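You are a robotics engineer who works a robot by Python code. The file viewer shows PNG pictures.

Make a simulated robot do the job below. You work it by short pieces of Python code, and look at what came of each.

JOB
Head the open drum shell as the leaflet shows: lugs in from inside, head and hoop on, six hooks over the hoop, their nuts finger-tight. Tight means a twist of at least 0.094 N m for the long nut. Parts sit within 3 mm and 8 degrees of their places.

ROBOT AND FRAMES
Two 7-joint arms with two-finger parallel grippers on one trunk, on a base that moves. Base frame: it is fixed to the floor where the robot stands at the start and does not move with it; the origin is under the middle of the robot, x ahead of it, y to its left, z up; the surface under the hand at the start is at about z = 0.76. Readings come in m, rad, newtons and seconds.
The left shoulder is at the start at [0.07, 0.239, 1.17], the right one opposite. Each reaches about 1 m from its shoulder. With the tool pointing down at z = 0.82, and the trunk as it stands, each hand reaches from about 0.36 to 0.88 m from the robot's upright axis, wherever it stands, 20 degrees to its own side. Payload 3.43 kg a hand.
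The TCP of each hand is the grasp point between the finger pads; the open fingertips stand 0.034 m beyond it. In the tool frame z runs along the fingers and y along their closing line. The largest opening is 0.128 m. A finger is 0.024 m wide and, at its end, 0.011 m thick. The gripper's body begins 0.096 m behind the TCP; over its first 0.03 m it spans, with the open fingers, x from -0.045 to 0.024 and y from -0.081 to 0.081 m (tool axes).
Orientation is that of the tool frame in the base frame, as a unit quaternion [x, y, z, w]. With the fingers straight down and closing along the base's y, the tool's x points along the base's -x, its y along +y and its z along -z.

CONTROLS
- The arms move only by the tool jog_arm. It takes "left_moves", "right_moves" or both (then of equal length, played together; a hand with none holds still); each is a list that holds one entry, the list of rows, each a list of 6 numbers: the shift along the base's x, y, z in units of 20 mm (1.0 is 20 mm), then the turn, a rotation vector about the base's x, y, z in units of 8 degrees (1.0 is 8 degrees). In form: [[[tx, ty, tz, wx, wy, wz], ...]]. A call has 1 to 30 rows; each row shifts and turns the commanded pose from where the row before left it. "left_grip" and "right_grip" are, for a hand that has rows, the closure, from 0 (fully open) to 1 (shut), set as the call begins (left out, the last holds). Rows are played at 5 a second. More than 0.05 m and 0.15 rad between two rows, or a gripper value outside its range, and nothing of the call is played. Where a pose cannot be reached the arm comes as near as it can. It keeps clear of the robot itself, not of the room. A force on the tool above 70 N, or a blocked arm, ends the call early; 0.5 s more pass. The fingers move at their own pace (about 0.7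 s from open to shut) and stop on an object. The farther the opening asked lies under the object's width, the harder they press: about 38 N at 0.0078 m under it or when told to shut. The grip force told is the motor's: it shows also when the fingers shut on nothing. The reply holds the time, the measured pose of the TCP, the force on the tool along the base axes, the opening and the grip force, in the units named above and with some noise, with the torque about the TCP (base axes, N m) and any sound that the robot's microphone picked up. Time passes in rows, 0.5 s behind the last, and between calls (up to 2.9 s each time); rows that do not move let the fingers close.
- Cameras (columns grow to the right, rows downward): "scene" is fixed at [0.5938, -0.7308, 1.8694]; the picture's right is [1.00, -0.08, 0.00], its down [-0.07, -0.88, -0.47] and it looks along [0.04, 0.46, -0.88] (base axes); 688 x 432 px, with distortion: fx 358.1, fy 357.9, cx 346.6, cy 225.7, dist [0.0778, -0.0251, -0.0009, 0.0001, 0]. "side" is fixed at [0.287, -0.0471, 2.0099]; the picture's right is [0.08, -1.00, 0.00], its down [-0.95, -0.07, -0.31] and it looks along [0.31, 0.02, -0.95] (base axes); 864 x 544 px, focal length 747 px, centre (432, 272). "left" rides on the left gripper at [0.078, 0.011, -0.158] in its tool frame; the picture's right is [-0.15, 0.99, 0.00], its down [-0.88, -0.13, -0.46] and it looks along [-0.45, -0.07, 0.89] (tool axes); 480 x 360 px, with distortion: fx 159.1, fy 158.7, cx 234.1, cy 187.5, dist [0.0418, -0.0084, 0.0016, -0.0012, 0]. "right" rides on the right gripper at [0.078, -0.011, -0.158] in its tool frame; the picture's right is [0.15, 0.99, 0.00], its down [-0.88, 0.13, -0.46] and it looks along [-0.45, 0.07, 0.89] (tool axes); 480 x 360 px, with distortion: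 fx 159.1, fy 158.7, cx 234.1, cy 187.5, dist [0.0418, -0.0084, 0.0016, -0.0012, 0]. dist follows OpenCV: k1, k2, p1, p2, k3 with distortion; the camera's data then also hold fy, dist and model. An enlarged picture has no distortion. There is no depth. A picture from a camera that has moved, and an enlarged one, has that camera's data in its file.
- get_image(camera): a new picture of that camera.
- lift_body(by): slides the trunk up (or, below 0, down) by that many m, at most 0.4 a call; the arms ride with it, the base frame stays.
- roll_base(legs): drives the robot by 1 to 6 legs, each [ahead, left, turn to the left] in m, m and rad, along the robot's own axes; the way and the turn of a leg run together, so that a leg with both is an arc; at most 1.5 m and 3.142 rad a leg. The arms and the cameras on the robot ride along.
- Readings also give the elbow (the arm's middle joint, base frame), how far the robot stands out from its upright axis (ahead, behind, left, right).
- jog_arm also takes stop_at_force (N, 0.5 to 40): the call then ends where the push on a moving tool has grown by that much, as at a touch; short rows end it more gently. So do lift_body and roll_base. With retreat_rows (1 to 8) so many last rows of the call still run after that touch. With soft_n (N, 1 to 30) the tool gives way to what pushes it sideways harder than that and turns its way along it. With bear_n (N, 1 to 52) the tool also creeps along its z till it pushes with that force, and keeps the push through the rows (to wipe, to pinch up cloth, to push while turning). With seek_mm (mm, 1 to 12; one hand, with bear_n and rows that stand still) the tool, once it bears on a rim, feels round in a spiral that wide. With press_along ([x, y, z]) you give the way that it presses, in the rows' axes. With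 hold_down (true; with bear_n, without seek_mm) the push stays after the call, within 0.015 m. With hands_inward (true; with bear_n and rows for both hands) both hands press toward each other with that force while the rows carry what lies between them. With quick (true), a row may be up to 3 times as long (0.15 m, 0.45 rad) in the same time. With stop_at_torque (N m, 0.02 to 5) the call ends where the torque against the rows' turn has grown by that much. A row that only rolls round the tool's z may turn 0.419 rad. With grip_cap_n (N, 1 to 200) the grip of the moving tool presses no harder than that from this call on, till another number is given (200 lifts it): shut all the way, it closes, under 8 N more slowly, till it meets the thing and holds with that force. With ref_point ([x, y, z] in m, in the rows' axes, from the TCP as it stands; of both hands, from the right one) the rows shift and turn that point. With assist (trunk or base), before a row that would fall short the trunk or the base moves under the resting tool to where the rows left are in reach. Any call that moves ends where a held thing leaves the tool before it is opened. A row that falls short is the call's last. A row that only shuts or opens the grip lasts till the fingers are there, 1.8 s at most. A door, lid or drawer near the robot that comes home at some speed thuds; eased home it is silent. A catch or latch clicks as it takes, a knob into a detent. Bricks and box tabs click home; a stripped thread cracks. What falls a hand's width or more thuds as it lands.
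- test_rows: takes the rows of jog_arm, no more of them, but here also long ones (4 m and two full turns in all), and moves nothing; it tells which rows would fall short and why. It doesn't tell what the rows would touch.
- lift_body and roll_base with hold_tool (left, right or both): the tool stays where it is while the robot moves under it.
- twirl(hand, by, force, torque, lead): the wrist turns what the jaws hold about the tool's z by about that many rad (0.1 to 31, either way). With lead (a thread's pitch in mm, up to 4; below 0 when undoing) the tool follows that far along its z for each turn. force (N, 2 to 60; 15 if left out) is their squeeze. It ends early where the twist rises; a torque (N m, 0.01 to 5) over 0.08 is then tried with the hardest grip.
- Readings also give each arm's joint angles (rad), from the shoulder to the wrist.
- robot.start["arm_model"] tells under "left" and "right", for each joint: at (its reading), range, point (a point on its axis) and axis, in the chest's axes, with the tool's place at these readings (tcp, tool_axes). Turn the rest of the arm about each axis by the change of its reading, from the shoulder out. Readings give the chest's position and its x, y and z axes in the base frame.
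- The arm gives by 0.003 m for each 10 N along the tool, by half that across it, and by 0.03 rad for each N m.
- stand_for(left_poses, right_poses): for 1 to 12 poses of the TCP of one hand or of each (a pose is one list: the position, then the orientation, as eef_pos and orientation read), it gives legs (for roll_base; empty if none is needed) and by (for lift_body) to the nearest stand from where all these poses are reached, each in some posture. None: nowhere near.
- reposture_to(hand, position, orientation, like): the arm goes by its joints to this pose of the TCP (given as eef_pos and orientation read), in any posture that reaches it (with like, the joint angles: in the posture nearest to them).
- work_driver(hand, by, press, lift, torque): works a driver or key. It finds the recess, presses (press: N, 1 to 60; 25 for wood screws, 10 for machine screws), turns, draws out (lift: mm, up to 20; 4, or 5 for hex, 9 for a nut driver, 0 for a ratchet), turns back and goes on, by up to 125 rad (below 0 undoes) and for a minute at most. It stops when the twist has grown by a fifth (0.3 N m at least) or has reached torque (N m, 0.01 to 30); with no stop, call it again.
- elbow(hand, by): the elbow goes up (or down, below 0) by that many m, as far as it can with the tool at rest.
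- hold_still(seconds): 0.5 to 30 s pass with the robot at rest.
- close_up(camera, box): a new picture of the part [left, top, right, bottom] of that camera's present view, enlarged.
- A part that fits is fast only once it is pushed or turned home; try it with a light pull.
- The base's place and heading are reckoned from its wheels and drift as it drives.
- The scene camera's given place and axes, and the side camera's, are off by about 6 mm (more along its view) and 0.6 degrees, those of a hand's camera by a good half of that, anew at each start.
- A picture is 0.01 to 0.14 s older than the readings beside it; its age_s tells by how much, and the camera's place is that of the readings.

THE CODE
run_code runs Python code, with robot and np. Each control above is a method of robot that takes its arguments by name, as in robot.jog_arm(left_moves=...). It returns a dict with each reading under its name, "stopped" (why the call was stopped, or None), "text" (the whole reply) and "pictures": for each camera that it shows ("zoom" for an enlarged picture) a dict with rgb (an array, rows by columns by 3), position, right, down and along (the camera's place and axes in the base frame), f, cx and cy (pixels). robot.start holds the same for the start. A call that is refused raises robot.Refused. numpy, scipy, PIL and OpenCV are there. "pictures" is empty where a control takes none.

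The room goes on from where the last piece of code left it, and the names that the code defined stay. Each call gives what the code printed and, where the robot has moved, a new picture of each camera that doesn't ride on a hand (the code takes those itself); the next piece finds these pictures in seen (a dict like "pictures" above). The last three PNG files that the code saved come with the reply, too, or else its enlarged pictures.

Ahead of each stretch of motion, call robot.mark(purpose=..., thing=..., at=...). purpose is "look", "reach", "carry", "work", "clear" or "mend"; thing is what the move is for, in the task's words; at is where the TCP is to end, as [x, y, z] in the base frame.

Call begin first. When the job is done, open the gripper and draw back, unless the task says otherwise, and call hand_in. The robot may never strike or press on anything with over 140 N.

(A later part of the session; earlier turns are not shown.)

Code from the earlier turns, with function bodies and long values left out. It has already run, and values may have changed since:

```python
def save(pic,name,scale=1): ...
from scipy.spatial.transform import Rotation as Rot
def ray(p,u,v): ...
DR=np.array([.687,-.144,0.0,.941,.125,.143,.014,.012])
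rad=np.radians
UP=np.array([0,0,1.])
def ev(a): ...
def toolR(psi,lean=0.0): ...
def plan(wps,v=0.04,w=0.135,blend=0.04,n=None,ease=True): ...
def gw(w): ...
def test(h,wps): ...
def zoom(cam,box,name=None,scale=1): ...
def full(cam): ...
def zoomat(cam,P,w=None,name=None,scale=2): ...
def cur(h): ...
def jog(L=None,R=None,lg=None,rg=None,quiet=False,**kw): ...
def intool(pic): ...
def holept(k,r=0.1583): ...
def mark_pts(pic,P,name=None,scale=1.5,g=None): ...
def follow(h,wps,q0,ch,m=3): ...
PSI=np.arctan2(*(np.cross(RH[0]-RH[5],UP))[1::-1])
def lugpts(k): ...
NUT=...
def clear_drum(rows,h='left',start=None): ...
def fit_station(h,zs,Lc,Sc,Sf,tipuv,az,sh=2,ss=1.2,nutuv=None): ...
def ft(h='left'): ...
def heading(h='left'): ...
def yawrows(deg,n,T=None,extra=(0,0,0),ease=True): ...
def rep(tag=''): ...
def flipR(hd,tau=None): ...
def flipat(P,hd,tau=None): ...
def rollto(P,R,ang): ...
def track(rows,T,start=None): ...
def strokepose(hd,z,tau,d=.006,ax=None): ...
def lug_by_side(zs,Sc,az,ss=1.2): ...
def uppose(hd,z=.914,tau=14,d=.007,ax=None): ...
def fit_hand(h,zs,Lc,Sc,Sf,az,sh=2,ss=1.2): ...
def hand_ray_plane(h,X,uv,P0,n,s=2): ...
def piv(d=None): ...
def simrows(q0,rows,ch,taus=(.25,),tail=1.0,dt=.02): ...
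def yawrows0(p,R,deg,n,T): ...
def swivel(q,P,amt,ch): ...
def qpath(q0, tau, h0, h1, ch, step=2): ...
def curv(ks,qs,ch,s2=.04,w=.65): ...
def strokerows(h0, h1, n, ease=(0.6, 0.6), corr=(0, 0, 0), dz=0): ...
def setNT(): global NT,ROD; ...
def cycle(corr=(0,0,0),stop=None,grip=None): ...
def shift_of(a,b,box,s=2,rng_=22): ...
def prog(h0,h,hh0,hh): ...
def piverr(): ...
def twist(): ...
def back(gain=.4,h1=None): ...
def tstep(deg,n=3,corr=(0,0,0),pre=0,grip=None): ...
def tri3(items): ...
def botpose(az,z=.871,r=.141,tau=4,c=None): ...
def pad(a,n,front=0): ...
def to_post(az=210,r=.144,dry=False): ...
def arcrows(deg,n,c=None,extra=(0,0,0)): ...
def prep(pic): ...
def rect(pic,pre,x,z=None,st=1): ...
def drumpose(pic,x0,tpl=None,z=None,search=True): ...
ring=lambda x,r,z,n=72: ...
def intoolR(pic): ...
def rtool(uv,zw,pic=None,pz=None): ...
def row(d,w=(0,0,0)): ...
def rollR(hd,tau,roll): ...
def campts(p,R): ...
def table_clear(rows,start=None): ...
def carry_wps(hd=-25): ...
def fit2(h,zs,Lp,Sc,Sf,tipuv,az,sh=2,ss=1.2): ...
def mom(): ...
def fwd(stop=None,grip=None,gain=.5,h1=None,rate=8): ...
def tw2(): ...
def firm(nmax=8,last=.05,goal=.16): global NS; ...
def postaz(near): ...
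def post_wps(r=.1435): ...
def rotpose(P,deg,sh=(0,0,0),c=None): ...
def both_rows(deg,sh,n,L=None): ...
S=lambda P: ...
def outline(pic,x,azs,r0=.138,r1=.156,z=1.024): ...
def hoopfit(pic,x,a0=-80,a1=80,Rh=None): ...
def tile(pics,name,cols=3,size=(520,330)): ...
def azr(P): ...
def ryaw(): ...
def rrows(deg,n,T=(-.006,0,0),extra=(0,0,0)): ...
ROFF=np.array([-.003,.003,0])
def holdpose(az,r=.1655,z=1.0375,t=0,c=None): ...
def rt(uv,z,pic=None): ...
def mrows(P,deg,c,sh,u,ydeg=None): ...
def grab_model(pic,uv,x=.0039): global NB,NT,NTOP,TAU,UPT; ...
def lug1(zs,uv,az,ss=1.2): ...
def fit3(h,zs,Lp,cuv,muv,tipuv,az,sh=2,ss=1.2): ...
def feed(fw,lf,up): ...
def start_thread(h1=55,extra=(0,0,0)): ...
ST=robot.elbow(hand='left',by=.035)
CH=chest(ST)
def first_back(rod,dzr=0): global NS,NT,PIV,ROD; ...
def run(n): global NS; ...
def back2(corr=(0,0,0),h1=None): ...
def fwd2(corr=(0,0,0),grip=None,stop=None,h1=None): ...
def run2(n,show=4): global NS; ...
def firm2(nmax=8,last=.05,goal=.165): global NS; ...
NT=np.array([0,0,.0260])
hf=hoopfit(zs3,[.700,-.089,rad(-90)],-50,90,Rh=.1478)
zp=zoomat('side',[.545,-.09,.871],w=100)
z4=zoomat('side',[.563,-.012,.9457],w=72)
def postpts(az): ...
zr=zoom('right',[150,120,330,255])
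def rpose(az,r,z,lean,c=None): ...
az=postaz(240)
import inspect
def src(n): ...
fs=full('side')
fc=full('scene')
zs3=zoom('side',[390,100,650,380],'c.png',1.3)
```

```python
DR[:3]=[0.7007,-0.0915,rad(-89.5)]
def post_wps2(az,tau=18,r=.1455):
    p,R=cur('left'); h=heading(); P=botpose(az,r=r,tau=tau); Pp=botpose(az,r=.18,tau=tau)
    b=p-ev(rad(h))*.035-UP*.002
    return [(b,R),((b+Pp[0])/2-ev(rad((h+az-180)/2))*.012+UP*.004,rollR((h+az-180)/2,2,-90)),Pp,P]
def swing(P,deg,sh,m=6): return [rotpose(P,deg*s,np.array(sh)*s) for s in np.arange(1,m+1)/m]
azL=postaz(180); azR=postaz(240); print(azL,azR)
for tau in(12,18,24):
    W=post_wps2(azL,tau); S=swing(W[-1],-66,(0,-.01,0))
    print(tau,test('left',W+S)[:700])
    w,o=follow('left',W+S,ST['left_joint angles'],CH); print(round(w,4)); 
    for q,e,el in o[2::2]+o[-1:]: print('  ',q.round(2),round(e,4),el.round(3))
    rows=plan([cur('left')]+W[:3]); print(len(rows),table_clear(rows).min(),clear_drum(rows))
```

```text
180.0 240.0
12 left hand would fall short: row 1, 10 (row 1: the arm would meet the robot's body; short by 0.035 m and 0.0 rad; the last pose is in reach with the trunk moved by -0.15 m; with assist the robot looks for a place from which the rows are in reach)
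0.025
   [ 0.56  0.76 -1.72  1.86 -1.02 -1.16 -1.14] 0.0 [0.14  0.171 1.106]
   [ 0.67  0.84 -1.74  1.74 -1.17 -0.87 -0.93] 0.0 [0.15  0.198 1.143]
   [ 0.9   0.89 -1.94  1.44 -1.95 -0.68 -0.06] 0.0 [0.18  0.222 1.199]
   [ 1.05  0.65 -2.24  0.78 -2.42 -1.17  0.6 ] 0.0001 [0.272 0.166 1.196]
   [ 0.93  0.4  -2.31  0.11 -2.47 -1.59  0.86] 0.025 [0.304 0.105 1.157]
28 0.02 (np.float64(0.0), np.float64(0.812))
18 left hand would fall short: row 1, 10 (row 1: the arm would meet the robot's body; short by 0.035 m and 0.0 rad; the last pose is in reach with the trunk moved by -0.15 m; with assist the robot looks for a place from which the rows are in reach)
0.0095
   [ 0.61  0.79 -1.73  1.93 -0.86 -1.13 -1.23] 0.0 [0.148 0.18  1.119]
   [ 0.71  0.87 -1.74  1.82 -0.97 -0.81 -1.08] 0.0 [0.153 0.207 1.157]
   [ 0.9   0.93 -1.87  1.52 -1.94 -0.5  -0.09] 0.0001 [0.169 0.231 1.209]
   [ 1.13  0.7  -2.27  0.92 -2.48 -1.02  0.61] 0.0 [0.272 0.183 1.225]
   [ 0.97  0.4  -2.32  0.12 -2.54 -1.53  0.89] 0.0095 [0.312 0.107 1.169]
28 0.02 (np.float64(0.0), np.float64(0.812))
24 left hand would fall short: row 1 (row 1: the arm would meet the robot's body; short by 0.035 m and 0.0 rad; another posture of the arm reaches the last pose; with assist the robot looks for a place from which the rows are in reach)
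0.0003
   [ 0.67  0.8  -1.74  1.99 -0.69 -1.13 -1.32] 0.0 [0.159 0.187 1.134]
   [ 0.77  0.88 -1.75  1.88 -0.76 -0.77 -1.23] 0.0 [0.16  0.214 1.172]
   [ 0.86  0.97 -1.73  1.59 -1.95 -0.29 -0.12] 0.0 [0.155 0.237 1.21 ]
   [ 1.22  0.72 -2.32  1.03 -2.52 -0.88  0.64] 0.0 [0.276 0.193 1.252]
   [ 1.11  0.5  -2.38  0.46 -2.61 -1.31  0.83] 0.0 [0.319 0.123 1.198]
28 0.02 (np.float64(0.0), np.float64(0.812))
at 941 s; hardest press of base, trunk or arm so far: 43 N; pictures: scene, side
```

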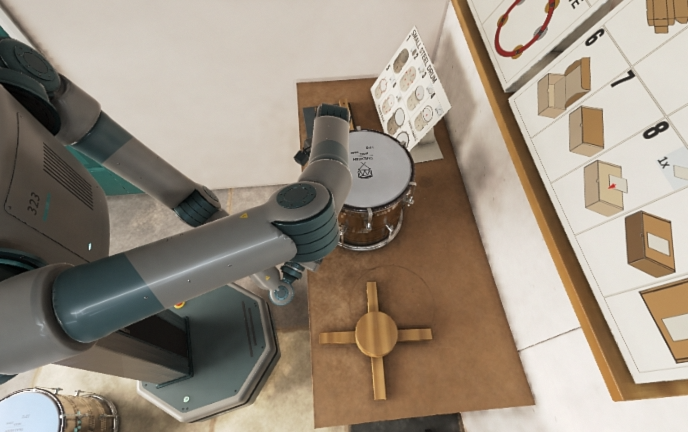

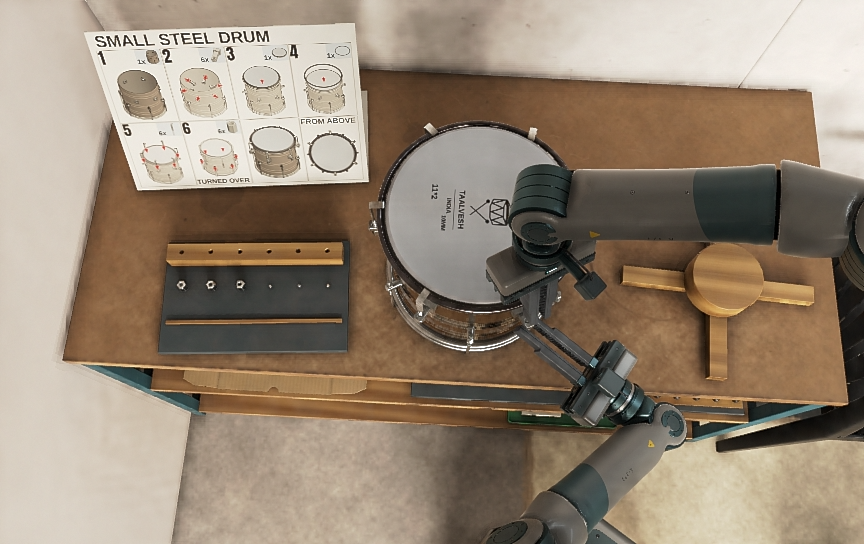

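```python
def post_wps2(az,tau=26,r=.1445,turn=16):
    p,R=cur('left'); h=heading(); P=botpose(az,r=r,tau=tau); Pp=botpose(az,r=.178,tau=tau)
    Q=Rot.from_rotvec(-UP*rad(turn)).as_matrix(); N=p+R@NT; b=N+Q@(p-N)-ev(rad(h-turn))*.03-UP*.003
    return [(b,Q@R,.01),((b+Pp[0])/2-ev(rad((h-turn+az-180)/2))*.012+UP*.004,rollR((h-turn+az-180)/2,5,-90)),Pp,P]
W=post_wps2(azL); S=swing(W[-1],-65,(0,-.01,0))
print(test('left',W+S)[:500])
rowsL=plan([cur('left')]+W[:3],w=.145); print(len(rowsL),table_clear(rowsL),clear_drum(rowsL[4:],start=(W[0][0],W[0][1])))
print(robot.test_rows(left_moves=[rowsL.tolist()])['text'][:500])
def rpost_wps(az,lean=28):
    p,R=cur('right'); a0=np.degrees(np.arctan2(p[1]-DR[1],p[0]-DR[0]))%360
    return [rpose(a0+1,.195,1.01,0),rpose(az-8,.2,.95,lean*.7),rpose(az,.178,.89,lean),rpose(az,.1525,.86,lean)]
WR=rpost_wps(azR); print(test('right',WR+swing(WR[-1],-65,(0,-.01,0)))[:500])
rowsR=plan([cur('right')]+WR[:3],v=.03,w=.11,blend=.02); print(len(rowsR))
def poses(rows,P):
    p,R=P; o=[]
    for r in rows:
        p=p+r[:3]*.02; R=Rot.from_rotvec(r[3:]*rad(8)).as_matrix()@R; o.append((p,R))
    return o
def hullpts(p,R,side):
    s=1 if side=='left' else -1
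    return np.array([p+R@[x,y,z] for x in(-.045,-.01,.024) for y in(-.081,-.04,0,.04,.081) for z in(-.096,-.13,-.17)]+[p+R@[x,s*y,z] for x in(.06,.105) for y in(-.012,.034) for z in(-.15,-.195)]+[p+R@[x,y,z] for x in(-.012,.012) for y in(-.028,.028) for z in(.034,0,-.03,-.06)]+[p+R@[x,y,z] for x in(-.045,.045) for y in(-.045,.045) for z in(-.21,-.26,-.3)])
def handgap(L,Rr):
    from scipy.spatial.distance import cdist
    return np.array([cdist(hullpts(*a,'left'),hullpts(*b,'right')).min() for a,b in zip(poses(L,cur('left')),poses(Rr,cur('right')))]).round(3)
n=len(rowsL); RR=pad(rowsR,n,n-len(rowsR)); print(handgap(rowsL,RR))
for P in poses(rowsR,cur('right')):
    B=hullpts(*P,'right'); r=np.hypot(B[:,0]-DR[0],B[:,1]-DR[1]); print(r[B[:,2]<1.03].min().round(3),end=' ')
```

```text
every row is in reach
27 [0.022 0.042 0.066 0.082 0.077 0.072 0.07  0.073 0.079 0.086 0.095 0.101 0.105 0.109 0.112 0.116 0.12  0.124 0.128 0.132 0.136 0.14  0.144 0.149 0.155 0.16
 0.163] (np.float64(0.005), np.float64(0.836))
every row is in reach
every row is in reach
11
[0.073 0.074 0.079 0.078 0.075 0.073 0.072 0.071 0.07  0.071 0.072 0.074 0.077 0.081 0.084 0.084 0.085 0.089 0.092 0.092 0.094 0.099 0.106 0.111 0.112 0.116
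 0.118]
0.16 0.171 0.181 0.184 0.184 0.185 0.187 0.186 0.177 0.171 0.168
at 941 s; hardest press of base, trunk or arm so far: 43 N; pictures: scene, side
```

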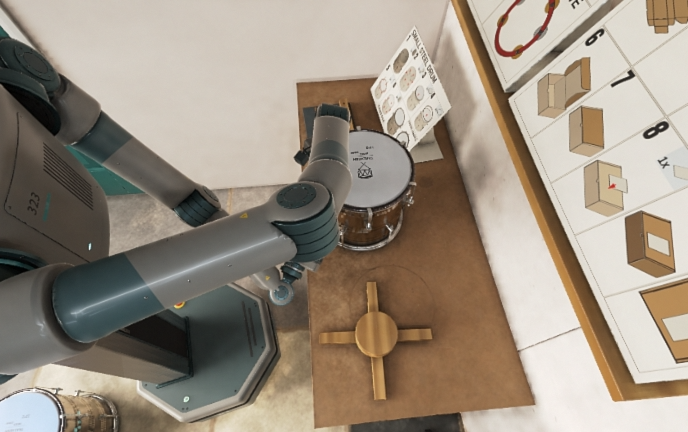

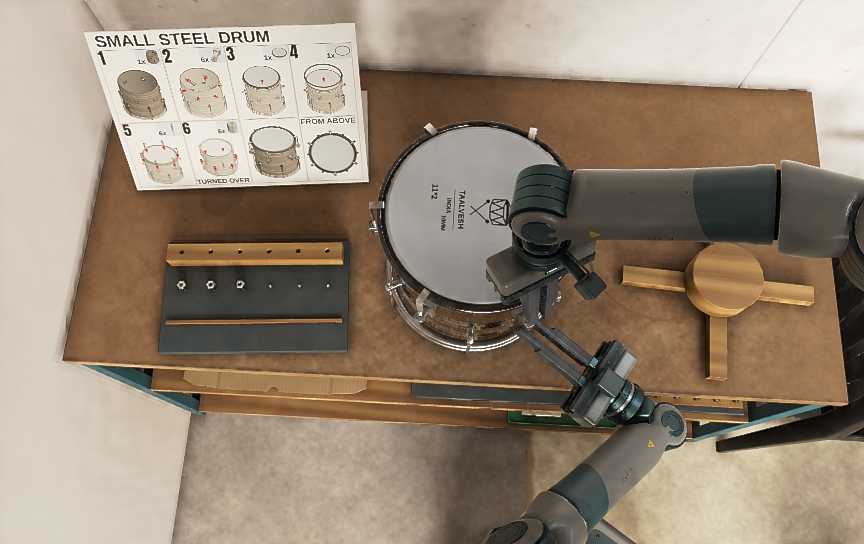

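```python
L=pad(rowsL,29,2); RR=pad(rowsR,29,18)
robot.mark(purpose='reach',thing='drum shell',at=W[2][0].tolist())
jog(L,RR,lg=gw(.027),rg=gw(.03),quiet=True)
print(ST['stopped'],[l for l in ST['text'].split('\n') if any(k in l for k in('leant','short','sound','heard'))])
for h,T in(('left',W[2]),('right',WR[2])): p,R=cur(h); print(h,(p-T[0]).round(4),np.degrees(Rot.from_matrix(R@T[1].T).as_rotvec()).round(1),ST[h+'_ft_force'],ST[h+'_joint angles'])
zl=zoom('left',[180,130,290,212]); zr=zoom('right',[190,125,300,207]); zs3=zoom('side',[390,100,650,380])
mark_pts(zl,postpts(azL),'a.png',2); mark_pts(zr,postpts(azR),'b.png',2)
mark_pts(zs3,np.r_[postpts(azL),postpts(azR),ring(DR,.147,1.0265)],'c.png',1.3)
```

```text
None []
left [-0.0013  0.001   0.0022] [ 0.1 -0.3 -0.1] [0.3, 0.6, -0.2] [0.686, 0.803, -1.756, 2.025, -0.644, -1.143, -1.347]
right [ 0.001   0.001  -0.0004] [ 0.   0.1 -0.4] [0.1, -0.2, 0.6] [1.477, 0.346, -2.197, 1.778, -2.381, 0.651, -2.021]
at 949 s; hardest press of base, trunk or arm so far: 43 N; pictures: scene, side, a.png, b.png, c.png
```

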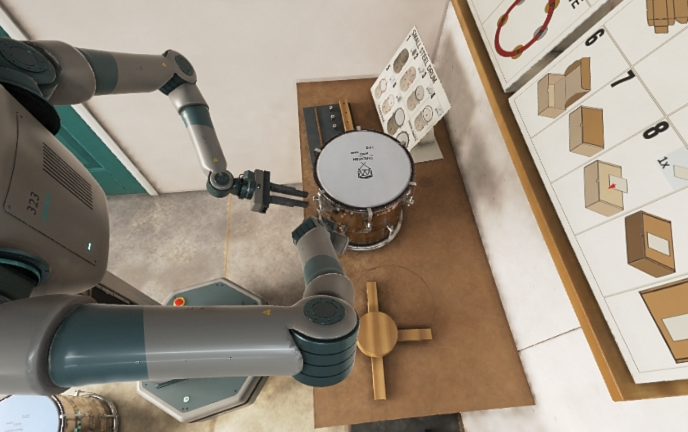

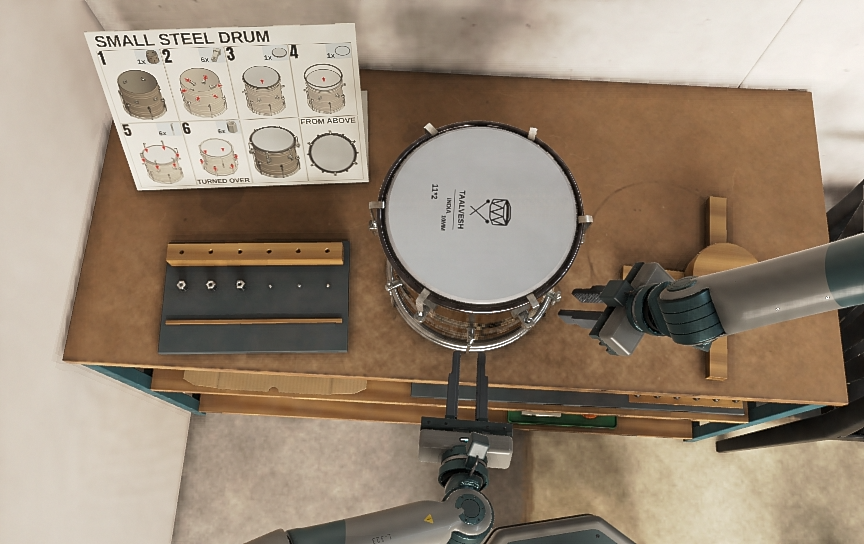

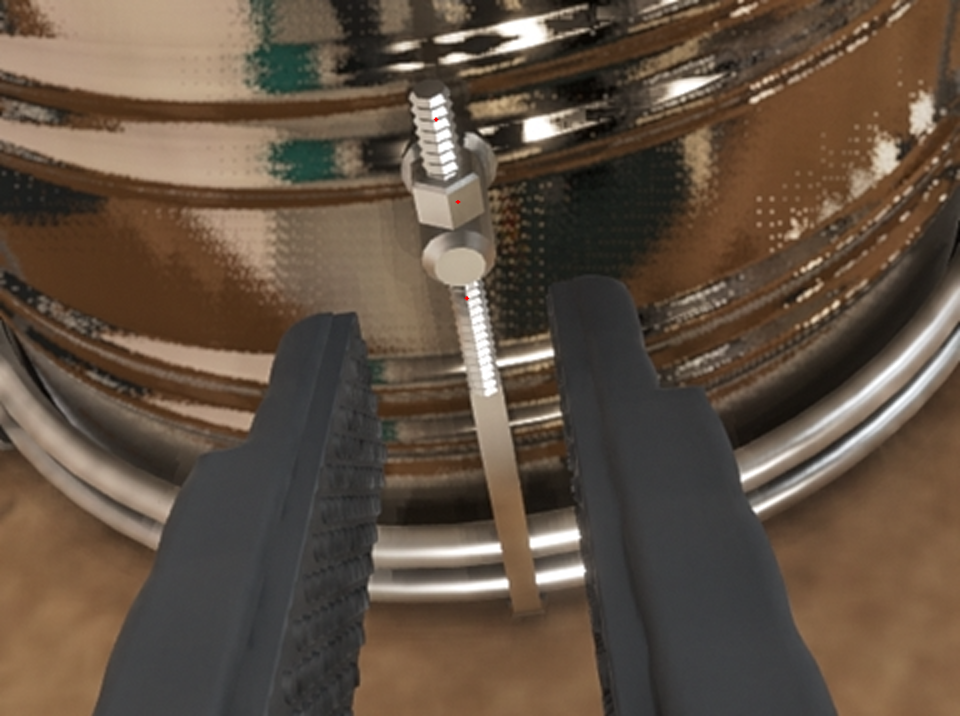

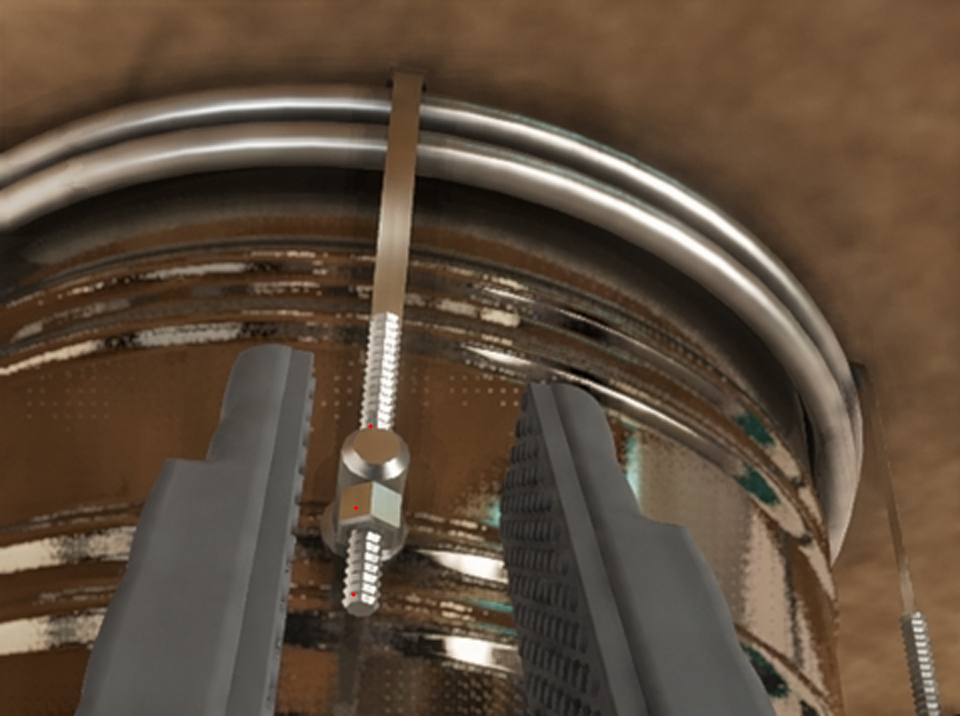

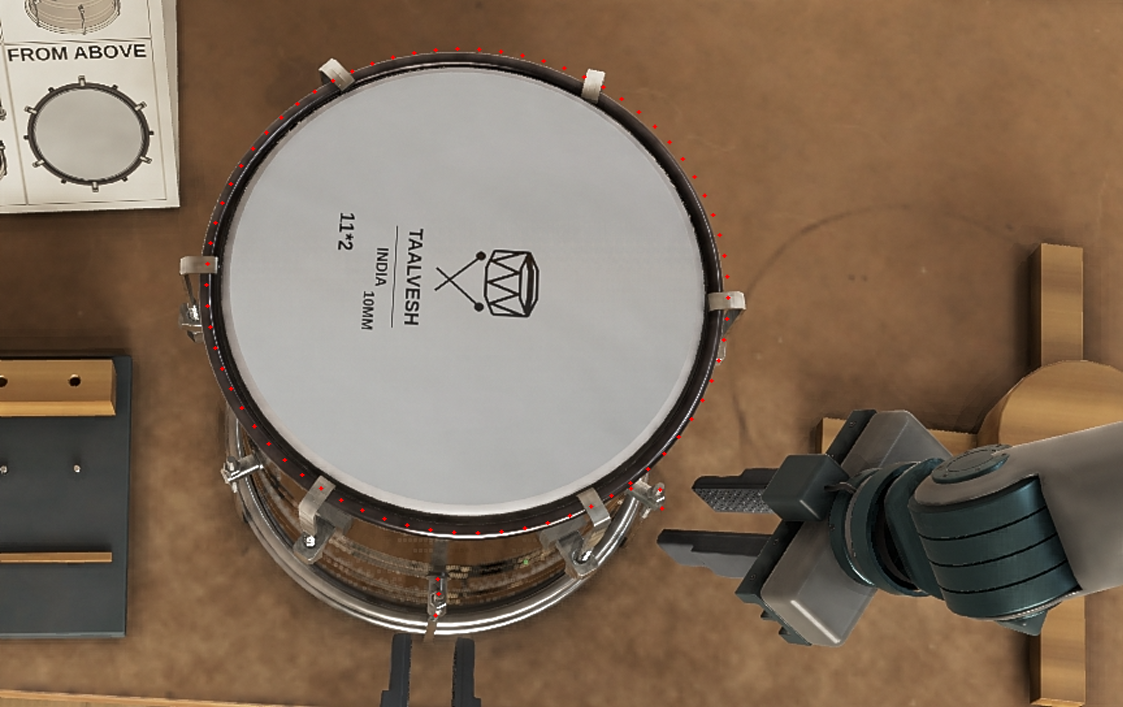

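```python
for h,pic,it,uv in(('left',zl,intool,(461,265)),('right',zr,intoolR,(375,452))):
    p,R=cur(h); o,d=ray(it(pic),uv[0]/2,uv[1]/2)
    for z in(.871,.877):
        k=(z-(p+R@o)[2])/(R@d)[2]; T=o+k*d; Wd=p+R@T; print(h,z,(T*1000).round(1),Wd.round(4),'r',np.hypot(*(Wd-DR[:3])[:2]).round(4),'az',(np.degrees(np.arctan2(Wd[1]-DR[1],Wd[0]-DR[0]))%360).round(1))
print(tri3([(zl,461/2,265/2),(zs3,435/1.3,612/1.3)]))
print(tri3([(zr,375/2,452/2),(zs3,658/1.3,502/1.3)]))
hoopfit(zs3,DR[:3],-180,180); drumpose(zs3,DR)
```

```text
left 0.871 [ 9.   1.3 58.1] [ 0.5471 -0.0918  0.871 ] r 0.1536 az 180.1
left 0.877 [11.6  1.7 49.6] [ 0.5406 -0.0922  0.877 ] r 0.1601 az 180.3
right 0.871 [-14.9  -1.7  62.9] [ 0.6247 -0.2195  0.871 ] r 0.1489 az 239.3
right 0.877 [-11.2  -2.2  54.2] [ 0.6214 -0.2262  0.877 ] r 0.1563 az 239.5
(array([ 0.5426, -0.0911,  0.8773]), [0.4, 0.4])
(array([ 0.6231, -0.2257,  0.8738]), [1.3, 1.3])
hoop [ 0.699  -0.0878  0.1481] 141 rms 0.00038
drum [ 0.7056 -0.0853] deg -90.13 corr 0.97
at 949 s; hardest press of base, trunk or arm so far: 43 N; pictures: none, as the robot has not moved
```

```python
PL=botpose(azL,z=.876,r=.1445,tau=26); PR=rpose(azR,.1525,.865,28)
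pl,Rl=cur('left'); pr,Rr=cur('right')
dl=PL[0]-pl; dl+=Rl[:,1]*(.0015-dl@Rl[:,1]); dr=PR[0]-pr; dr+=Rr[:,1]*(-.002-dr@Rr[:,1]); print(dl.round(4),dr.round(4))
u=[.3,.4,.3]
robot.mark(purpose='reach',thing='drum shell',at=(pl+dl).tolist())
jog([row(dl*f) for f in u],[row(dr*f) for f in u],quiet=True)
print(ST['left_ft_force'],ST['right_ft_force'],ST['stopped'])
if np.linalg.norm(ST['left_ft_force'])<3 and np.linalg.norm(ST['right_ft_force'])<3:
    jog(np.zeros((2,6)),np.zeros((2,6)),lg=1,rg=1,quiet=True)
for h in('left','right'): print(h,cur(h)[0].round(4),ST.get(h+'_mean force'),ST[h+'_ft_torque'],ST[h+'_gripper_width'],ST[h+'_gripper_force'])
zl=zoom('left',[180,130,290,212]); zr=zoom('right',[190,125,300,207]); tile([zl,zr],'a.png',2,(640,480))
zs3=zoom('side',[390,100,650,380],'b.png',1.3)
```

```text
[ 0.0348 -0.0016  0.0028] [ 0.0139  0.0199 -0.0246]
[-0.4, -0.3, 0.4] [0.8, 1.0, -0.1] None
left [ 0.5253 -0.0899  0.8898] [-0.25, 0.88, -0.27] [0.05, 0.04, 0.24] 0.011 38.3
right [ 0.6168 -0.238   0.8966] [1.42, -0.85, 0.46] [0.0, 0.03, 0.26] 0.0111 38.0
at 951 s; hardest press of base, trunk or arm so far: 43 N; pictures: scene, side, a.png, b.png
```

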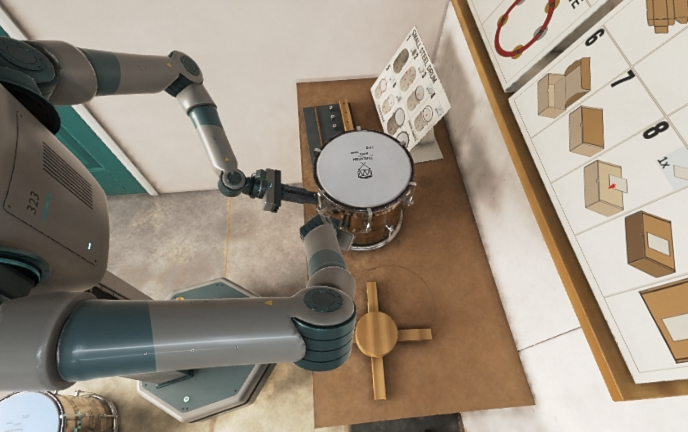

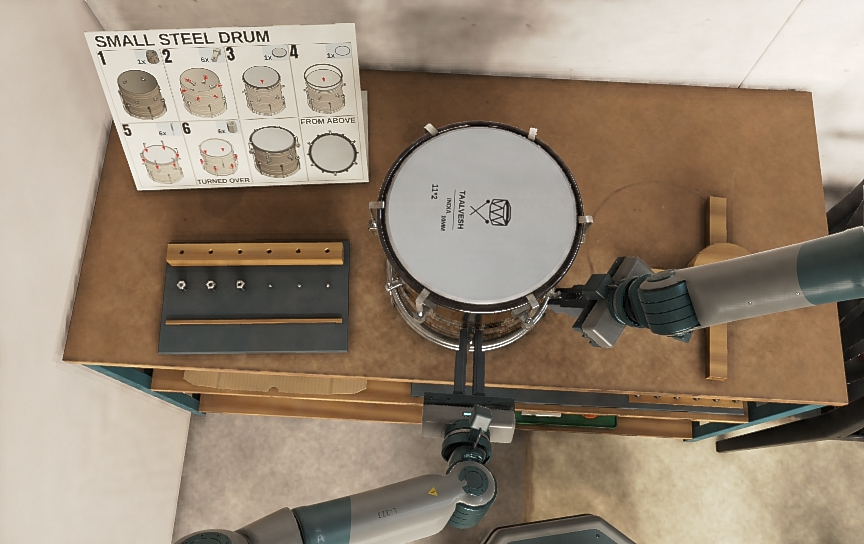

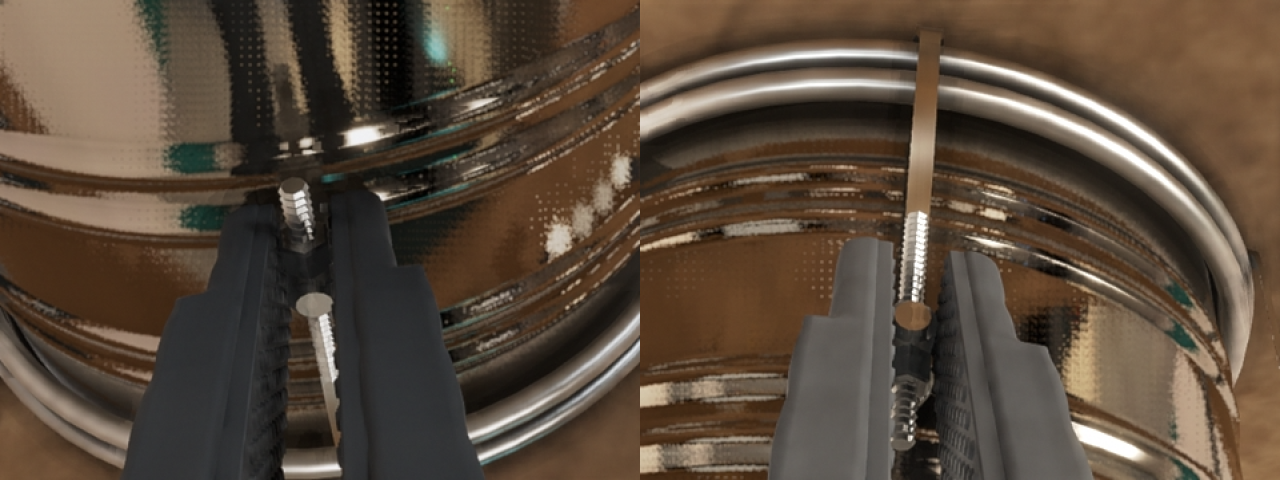

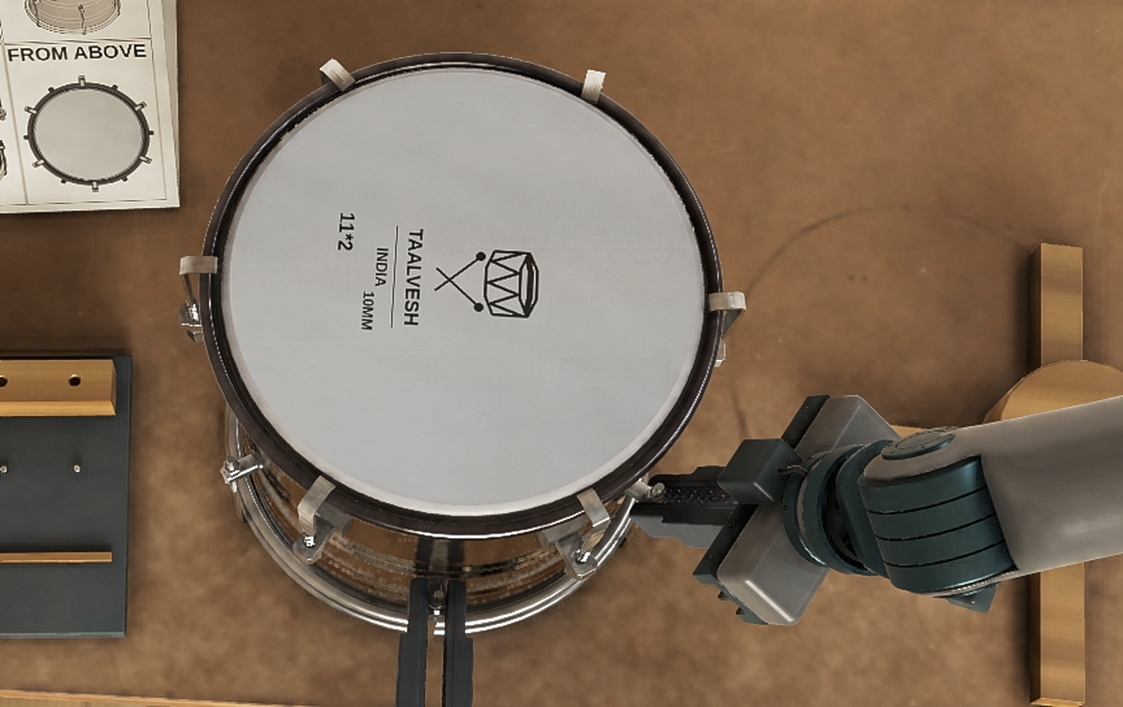

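```python
PL0=cur('left'); PR0=cur('right'); DR0=DR.copy(); TURN=-65; SH=np.array([0,-.01,0])
u=np.r_[0,np.cumsum([.5,1,1,1,1,1])]; u=u/u[-1]*(25/65)
L=mrows(PL0,TURN,DR0,SH,u); RR=mrows(PR0,TURN,DR0,SH,u)
robot.mark(purpose='work',thing='drum shell',at=rotpose(PL0,TURN,SH,DR0)[0].tolist())
jog(L,RR,stop_at_force=20,quiet=True)
print(ST['stopped'],[l for l in ST['text'].split('\n') if any(k in l for k in('leant','short','sound','heard'))])
for h in('left','right'): print(h,cur(h)[0].round(4),ST[h+'_ft_force'],ST[h+'_ft_torque'],ST[h+'_gripper_width'],ST[h+'_joint angles'])
print(heading(),ryaw())
zl=zoom('left',[180,130,290,212]); zr=zoom('right',[190,125,300,207]); tile([zl,zr],'a.png',2,(640,480))
zs3=zoom('side',[390,100,650,380],'b.png',1.3); drumpose(zs3,DR[:3]+[0,-.004,rad(-23)])
```

```text
None []
left [ 0.5407 -0.0209  0.8913] [-1.6, 1.4, 1.6] [-0.13, 0.15, 0.34] 0.011 [0.798, 0.981, -1.679, 1.772, -0.998, -0.358, -1.052]
right [ 0.563  -0.1915  0.8959] [2.1, -3.4, -0.3] [-0.17, 0.17, 0.36] 0.0111 [1.281, 0.175, -2.011, 1.728, -2.501, 1.084, -1.59]
-24.69346968525004 35.19454227495479
drum [ 0.7093 -0.0882] deg -115.00 corr 0.97
at 954 s; hardest press of base, trunk or arm so far: 43 N; pictures: scene, side, a.png, b.png
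```

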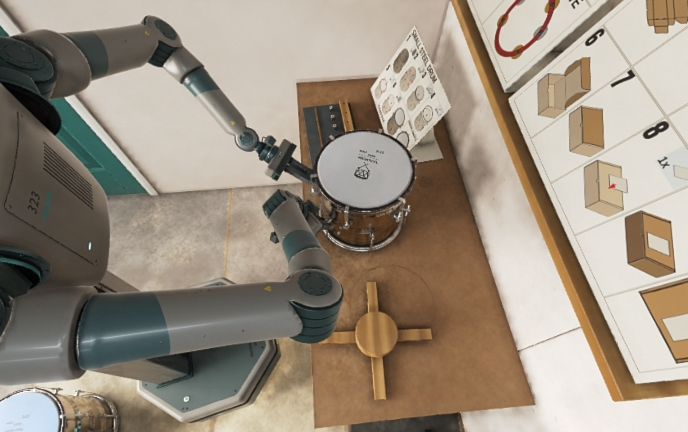

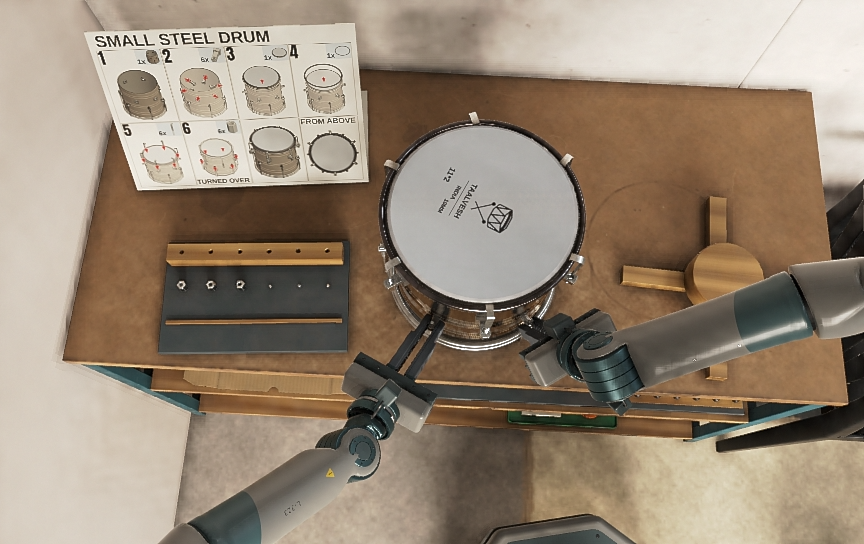

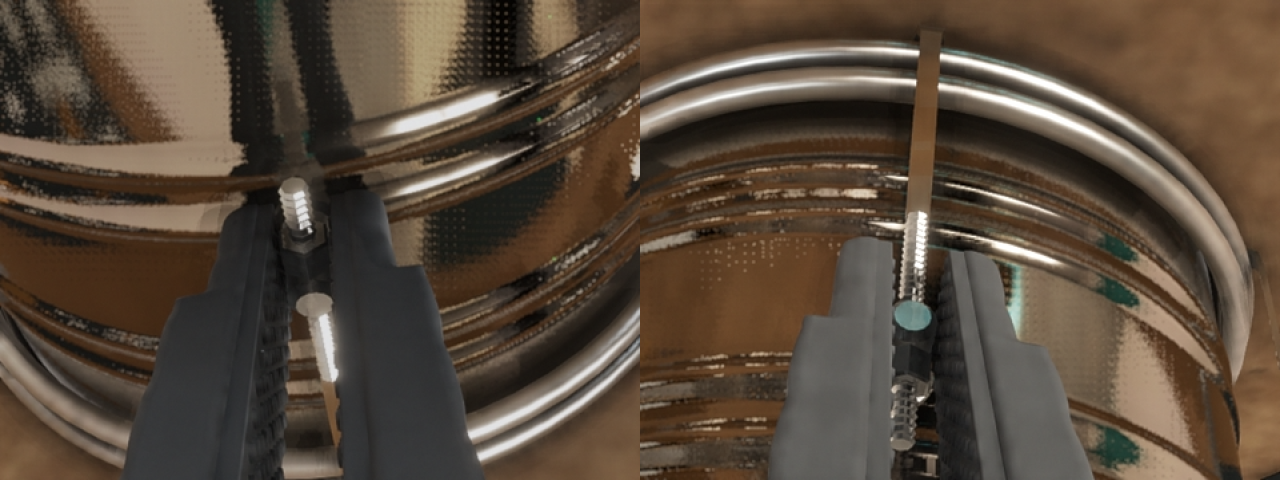

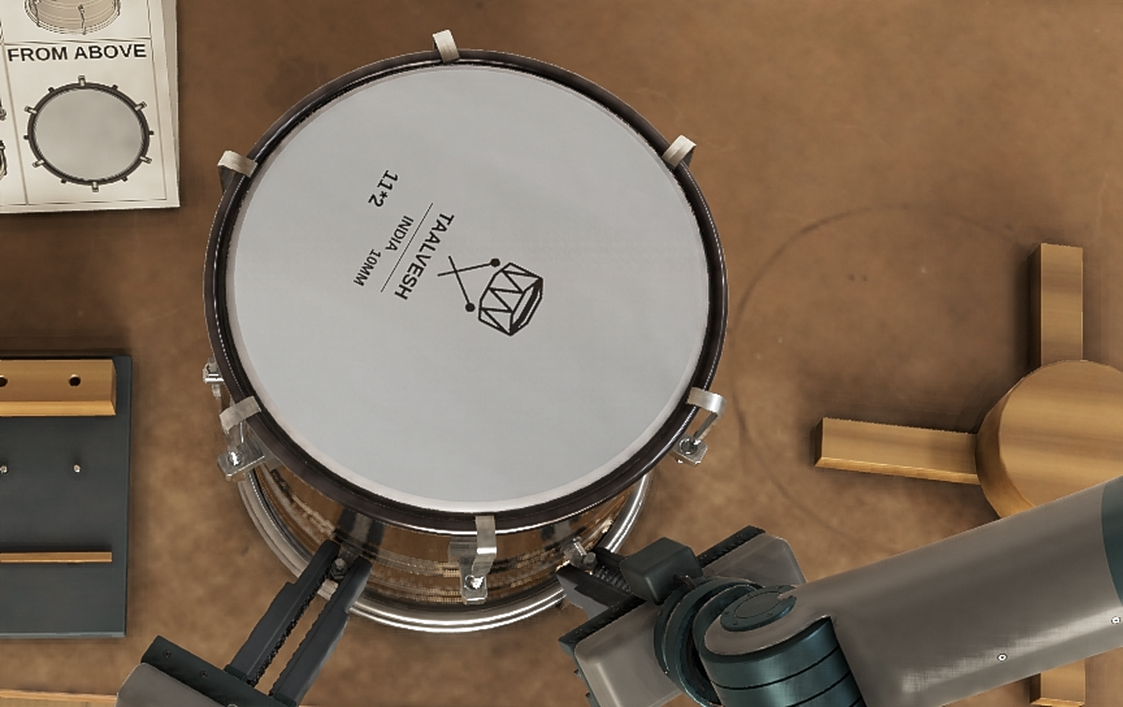

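```python
u=np.r_[0,np.cumsum([.6,1,1,1,1,1,1,1,.5])]; u=25/65+u/u[-1]*(40/65)
L=mrows(PL0,TURN,DR0,SH,u); RR=mrows(PR0,TURN,DR0,SH,u)
t=robot.test_rows(left_moves=[L.tolist()],right_moves=[RR.tolist()])['text']; print(t[:300])
if 'short' not in t:
    robot.mark(purpose='work',thing='drum shell',at=rotpose(PL0,TURN,SH,DR0)[0].tolist())
    jog(L,RR,stop_at_force=20,quiet=True)
print(ST['stopped'],[l for l in ST['text'].split('\n') if any(k in l for k in('leant','short','sound','heard'))])
for h in('left','right'): print(h,cur(h)[0].round(4),ST[h+'_ft_force'],ST[h+'_ft_torque'],ST[h+'_gripper_width'],ST[h+'_joint angles'])
print(heading(),ryaw(),ST['chest position'])
zs3=zoom('side',[390,100,650,380],'b.png',1.3); x=drumpose(zs3,DR[:3]+[0.005,-.007,rad(-65)]); hoopfit(zs3,x-[.005,.003,0],-120,120)
```

```text
every row is in reach
None []
left [0.6276 0.0582 0.8909] [-6.8, 0.1, 3.3] [-0.01, -0.05, 0.19] 0.011 [1.206, 0.581, -2.381, 0.702, -2.649, -1.15, 0.799]
right [ 0.5307 -0.0858  0.8964] [3.0, 0.2, -0.2] [-0.11, -0.03, 0.24] 0.011 [1.138, -0.215, -1.847, 1.29, -2.402, 1.491, -1.131]
-65.16845543570032 -5.056343368800164 [0.0227, -0.3784, 1.3894]
drum [ 0.7134 -0.0984] deg -155.71 corr 0.97
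hoop [ 0.7032 -0.0983  0.1478] 97 rms 0.00037
at 959 s; hardest press of base, trunk or arm so far: 43 N; pictures: scene, side, b.png
```

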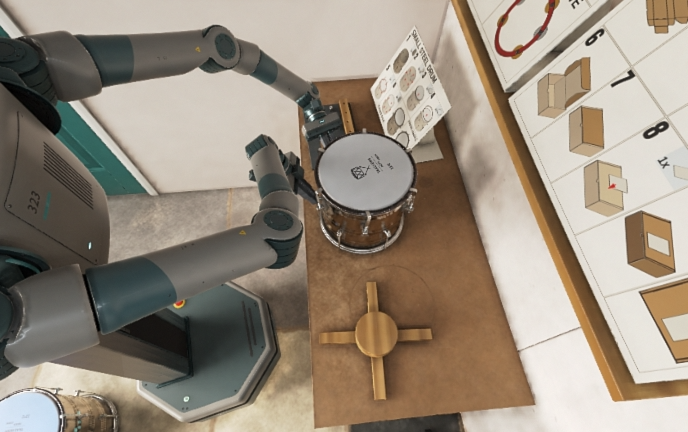

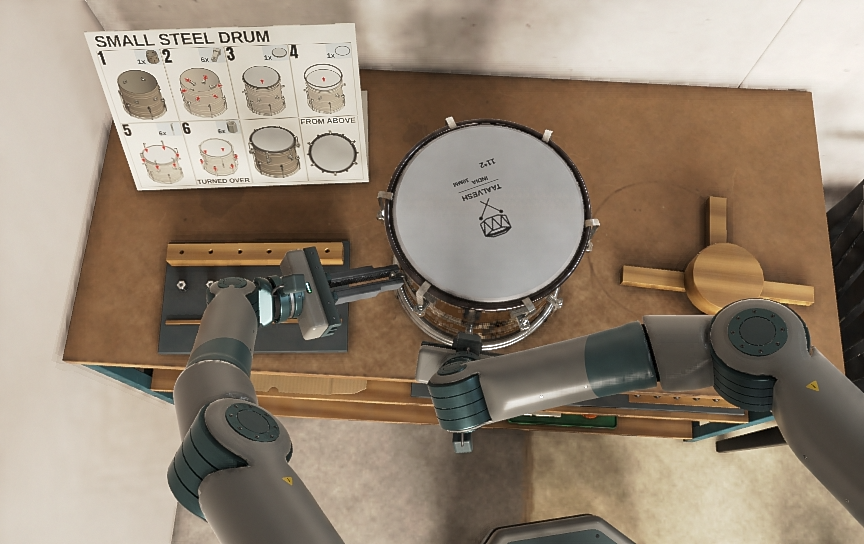

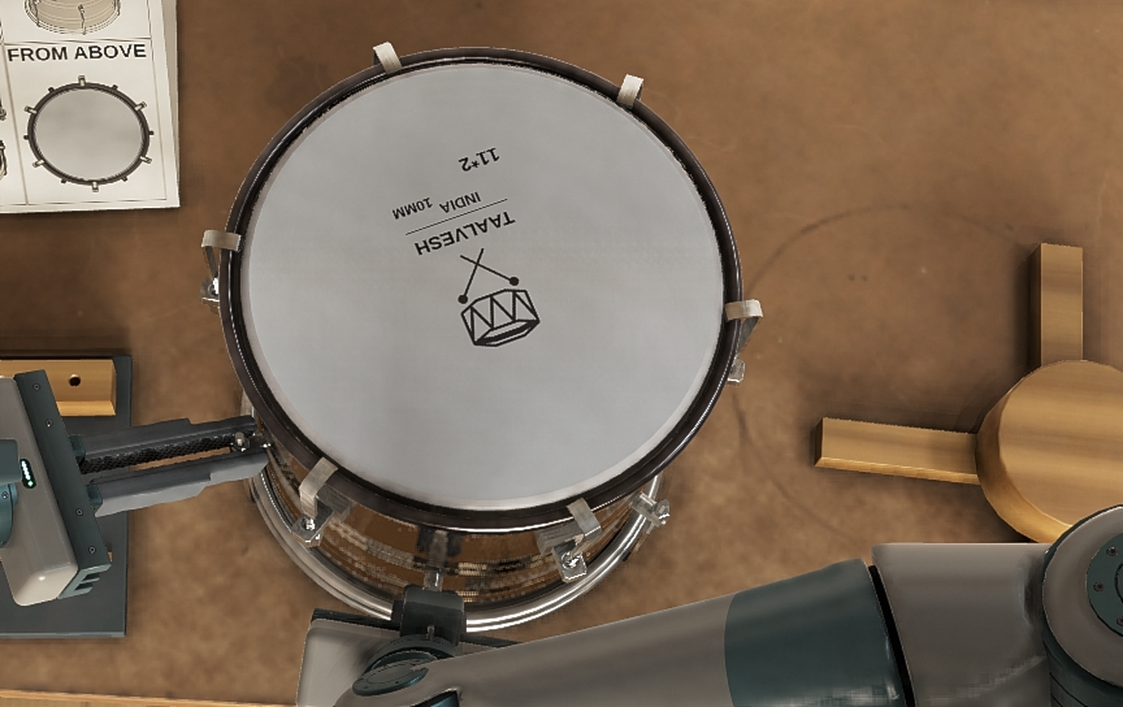

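```python
DR[:3]=[0.7045,-0.1005,rad(-155.1)]; AZ=np.degrees(DR[2])%360; print(AZ,holept(0))
zs=zoomat('side',holept(0)+UP*.03,w=72); im=mark_pts(zs,lugpts(0),'a.png',1.2)
zc=zoomat('scene',holept(0)+UP*.03,w=70,name='b.png',scale=1.4)
zr=zoom('right',[200,140,440,320],'c.png',2)
```

```text
204.9 [ 0.5609 -0.1671  0.9459]
at 959 s; hardest press of base, trunk or arm so far: 43 N; pictures: a.png, b.png, c.png
```

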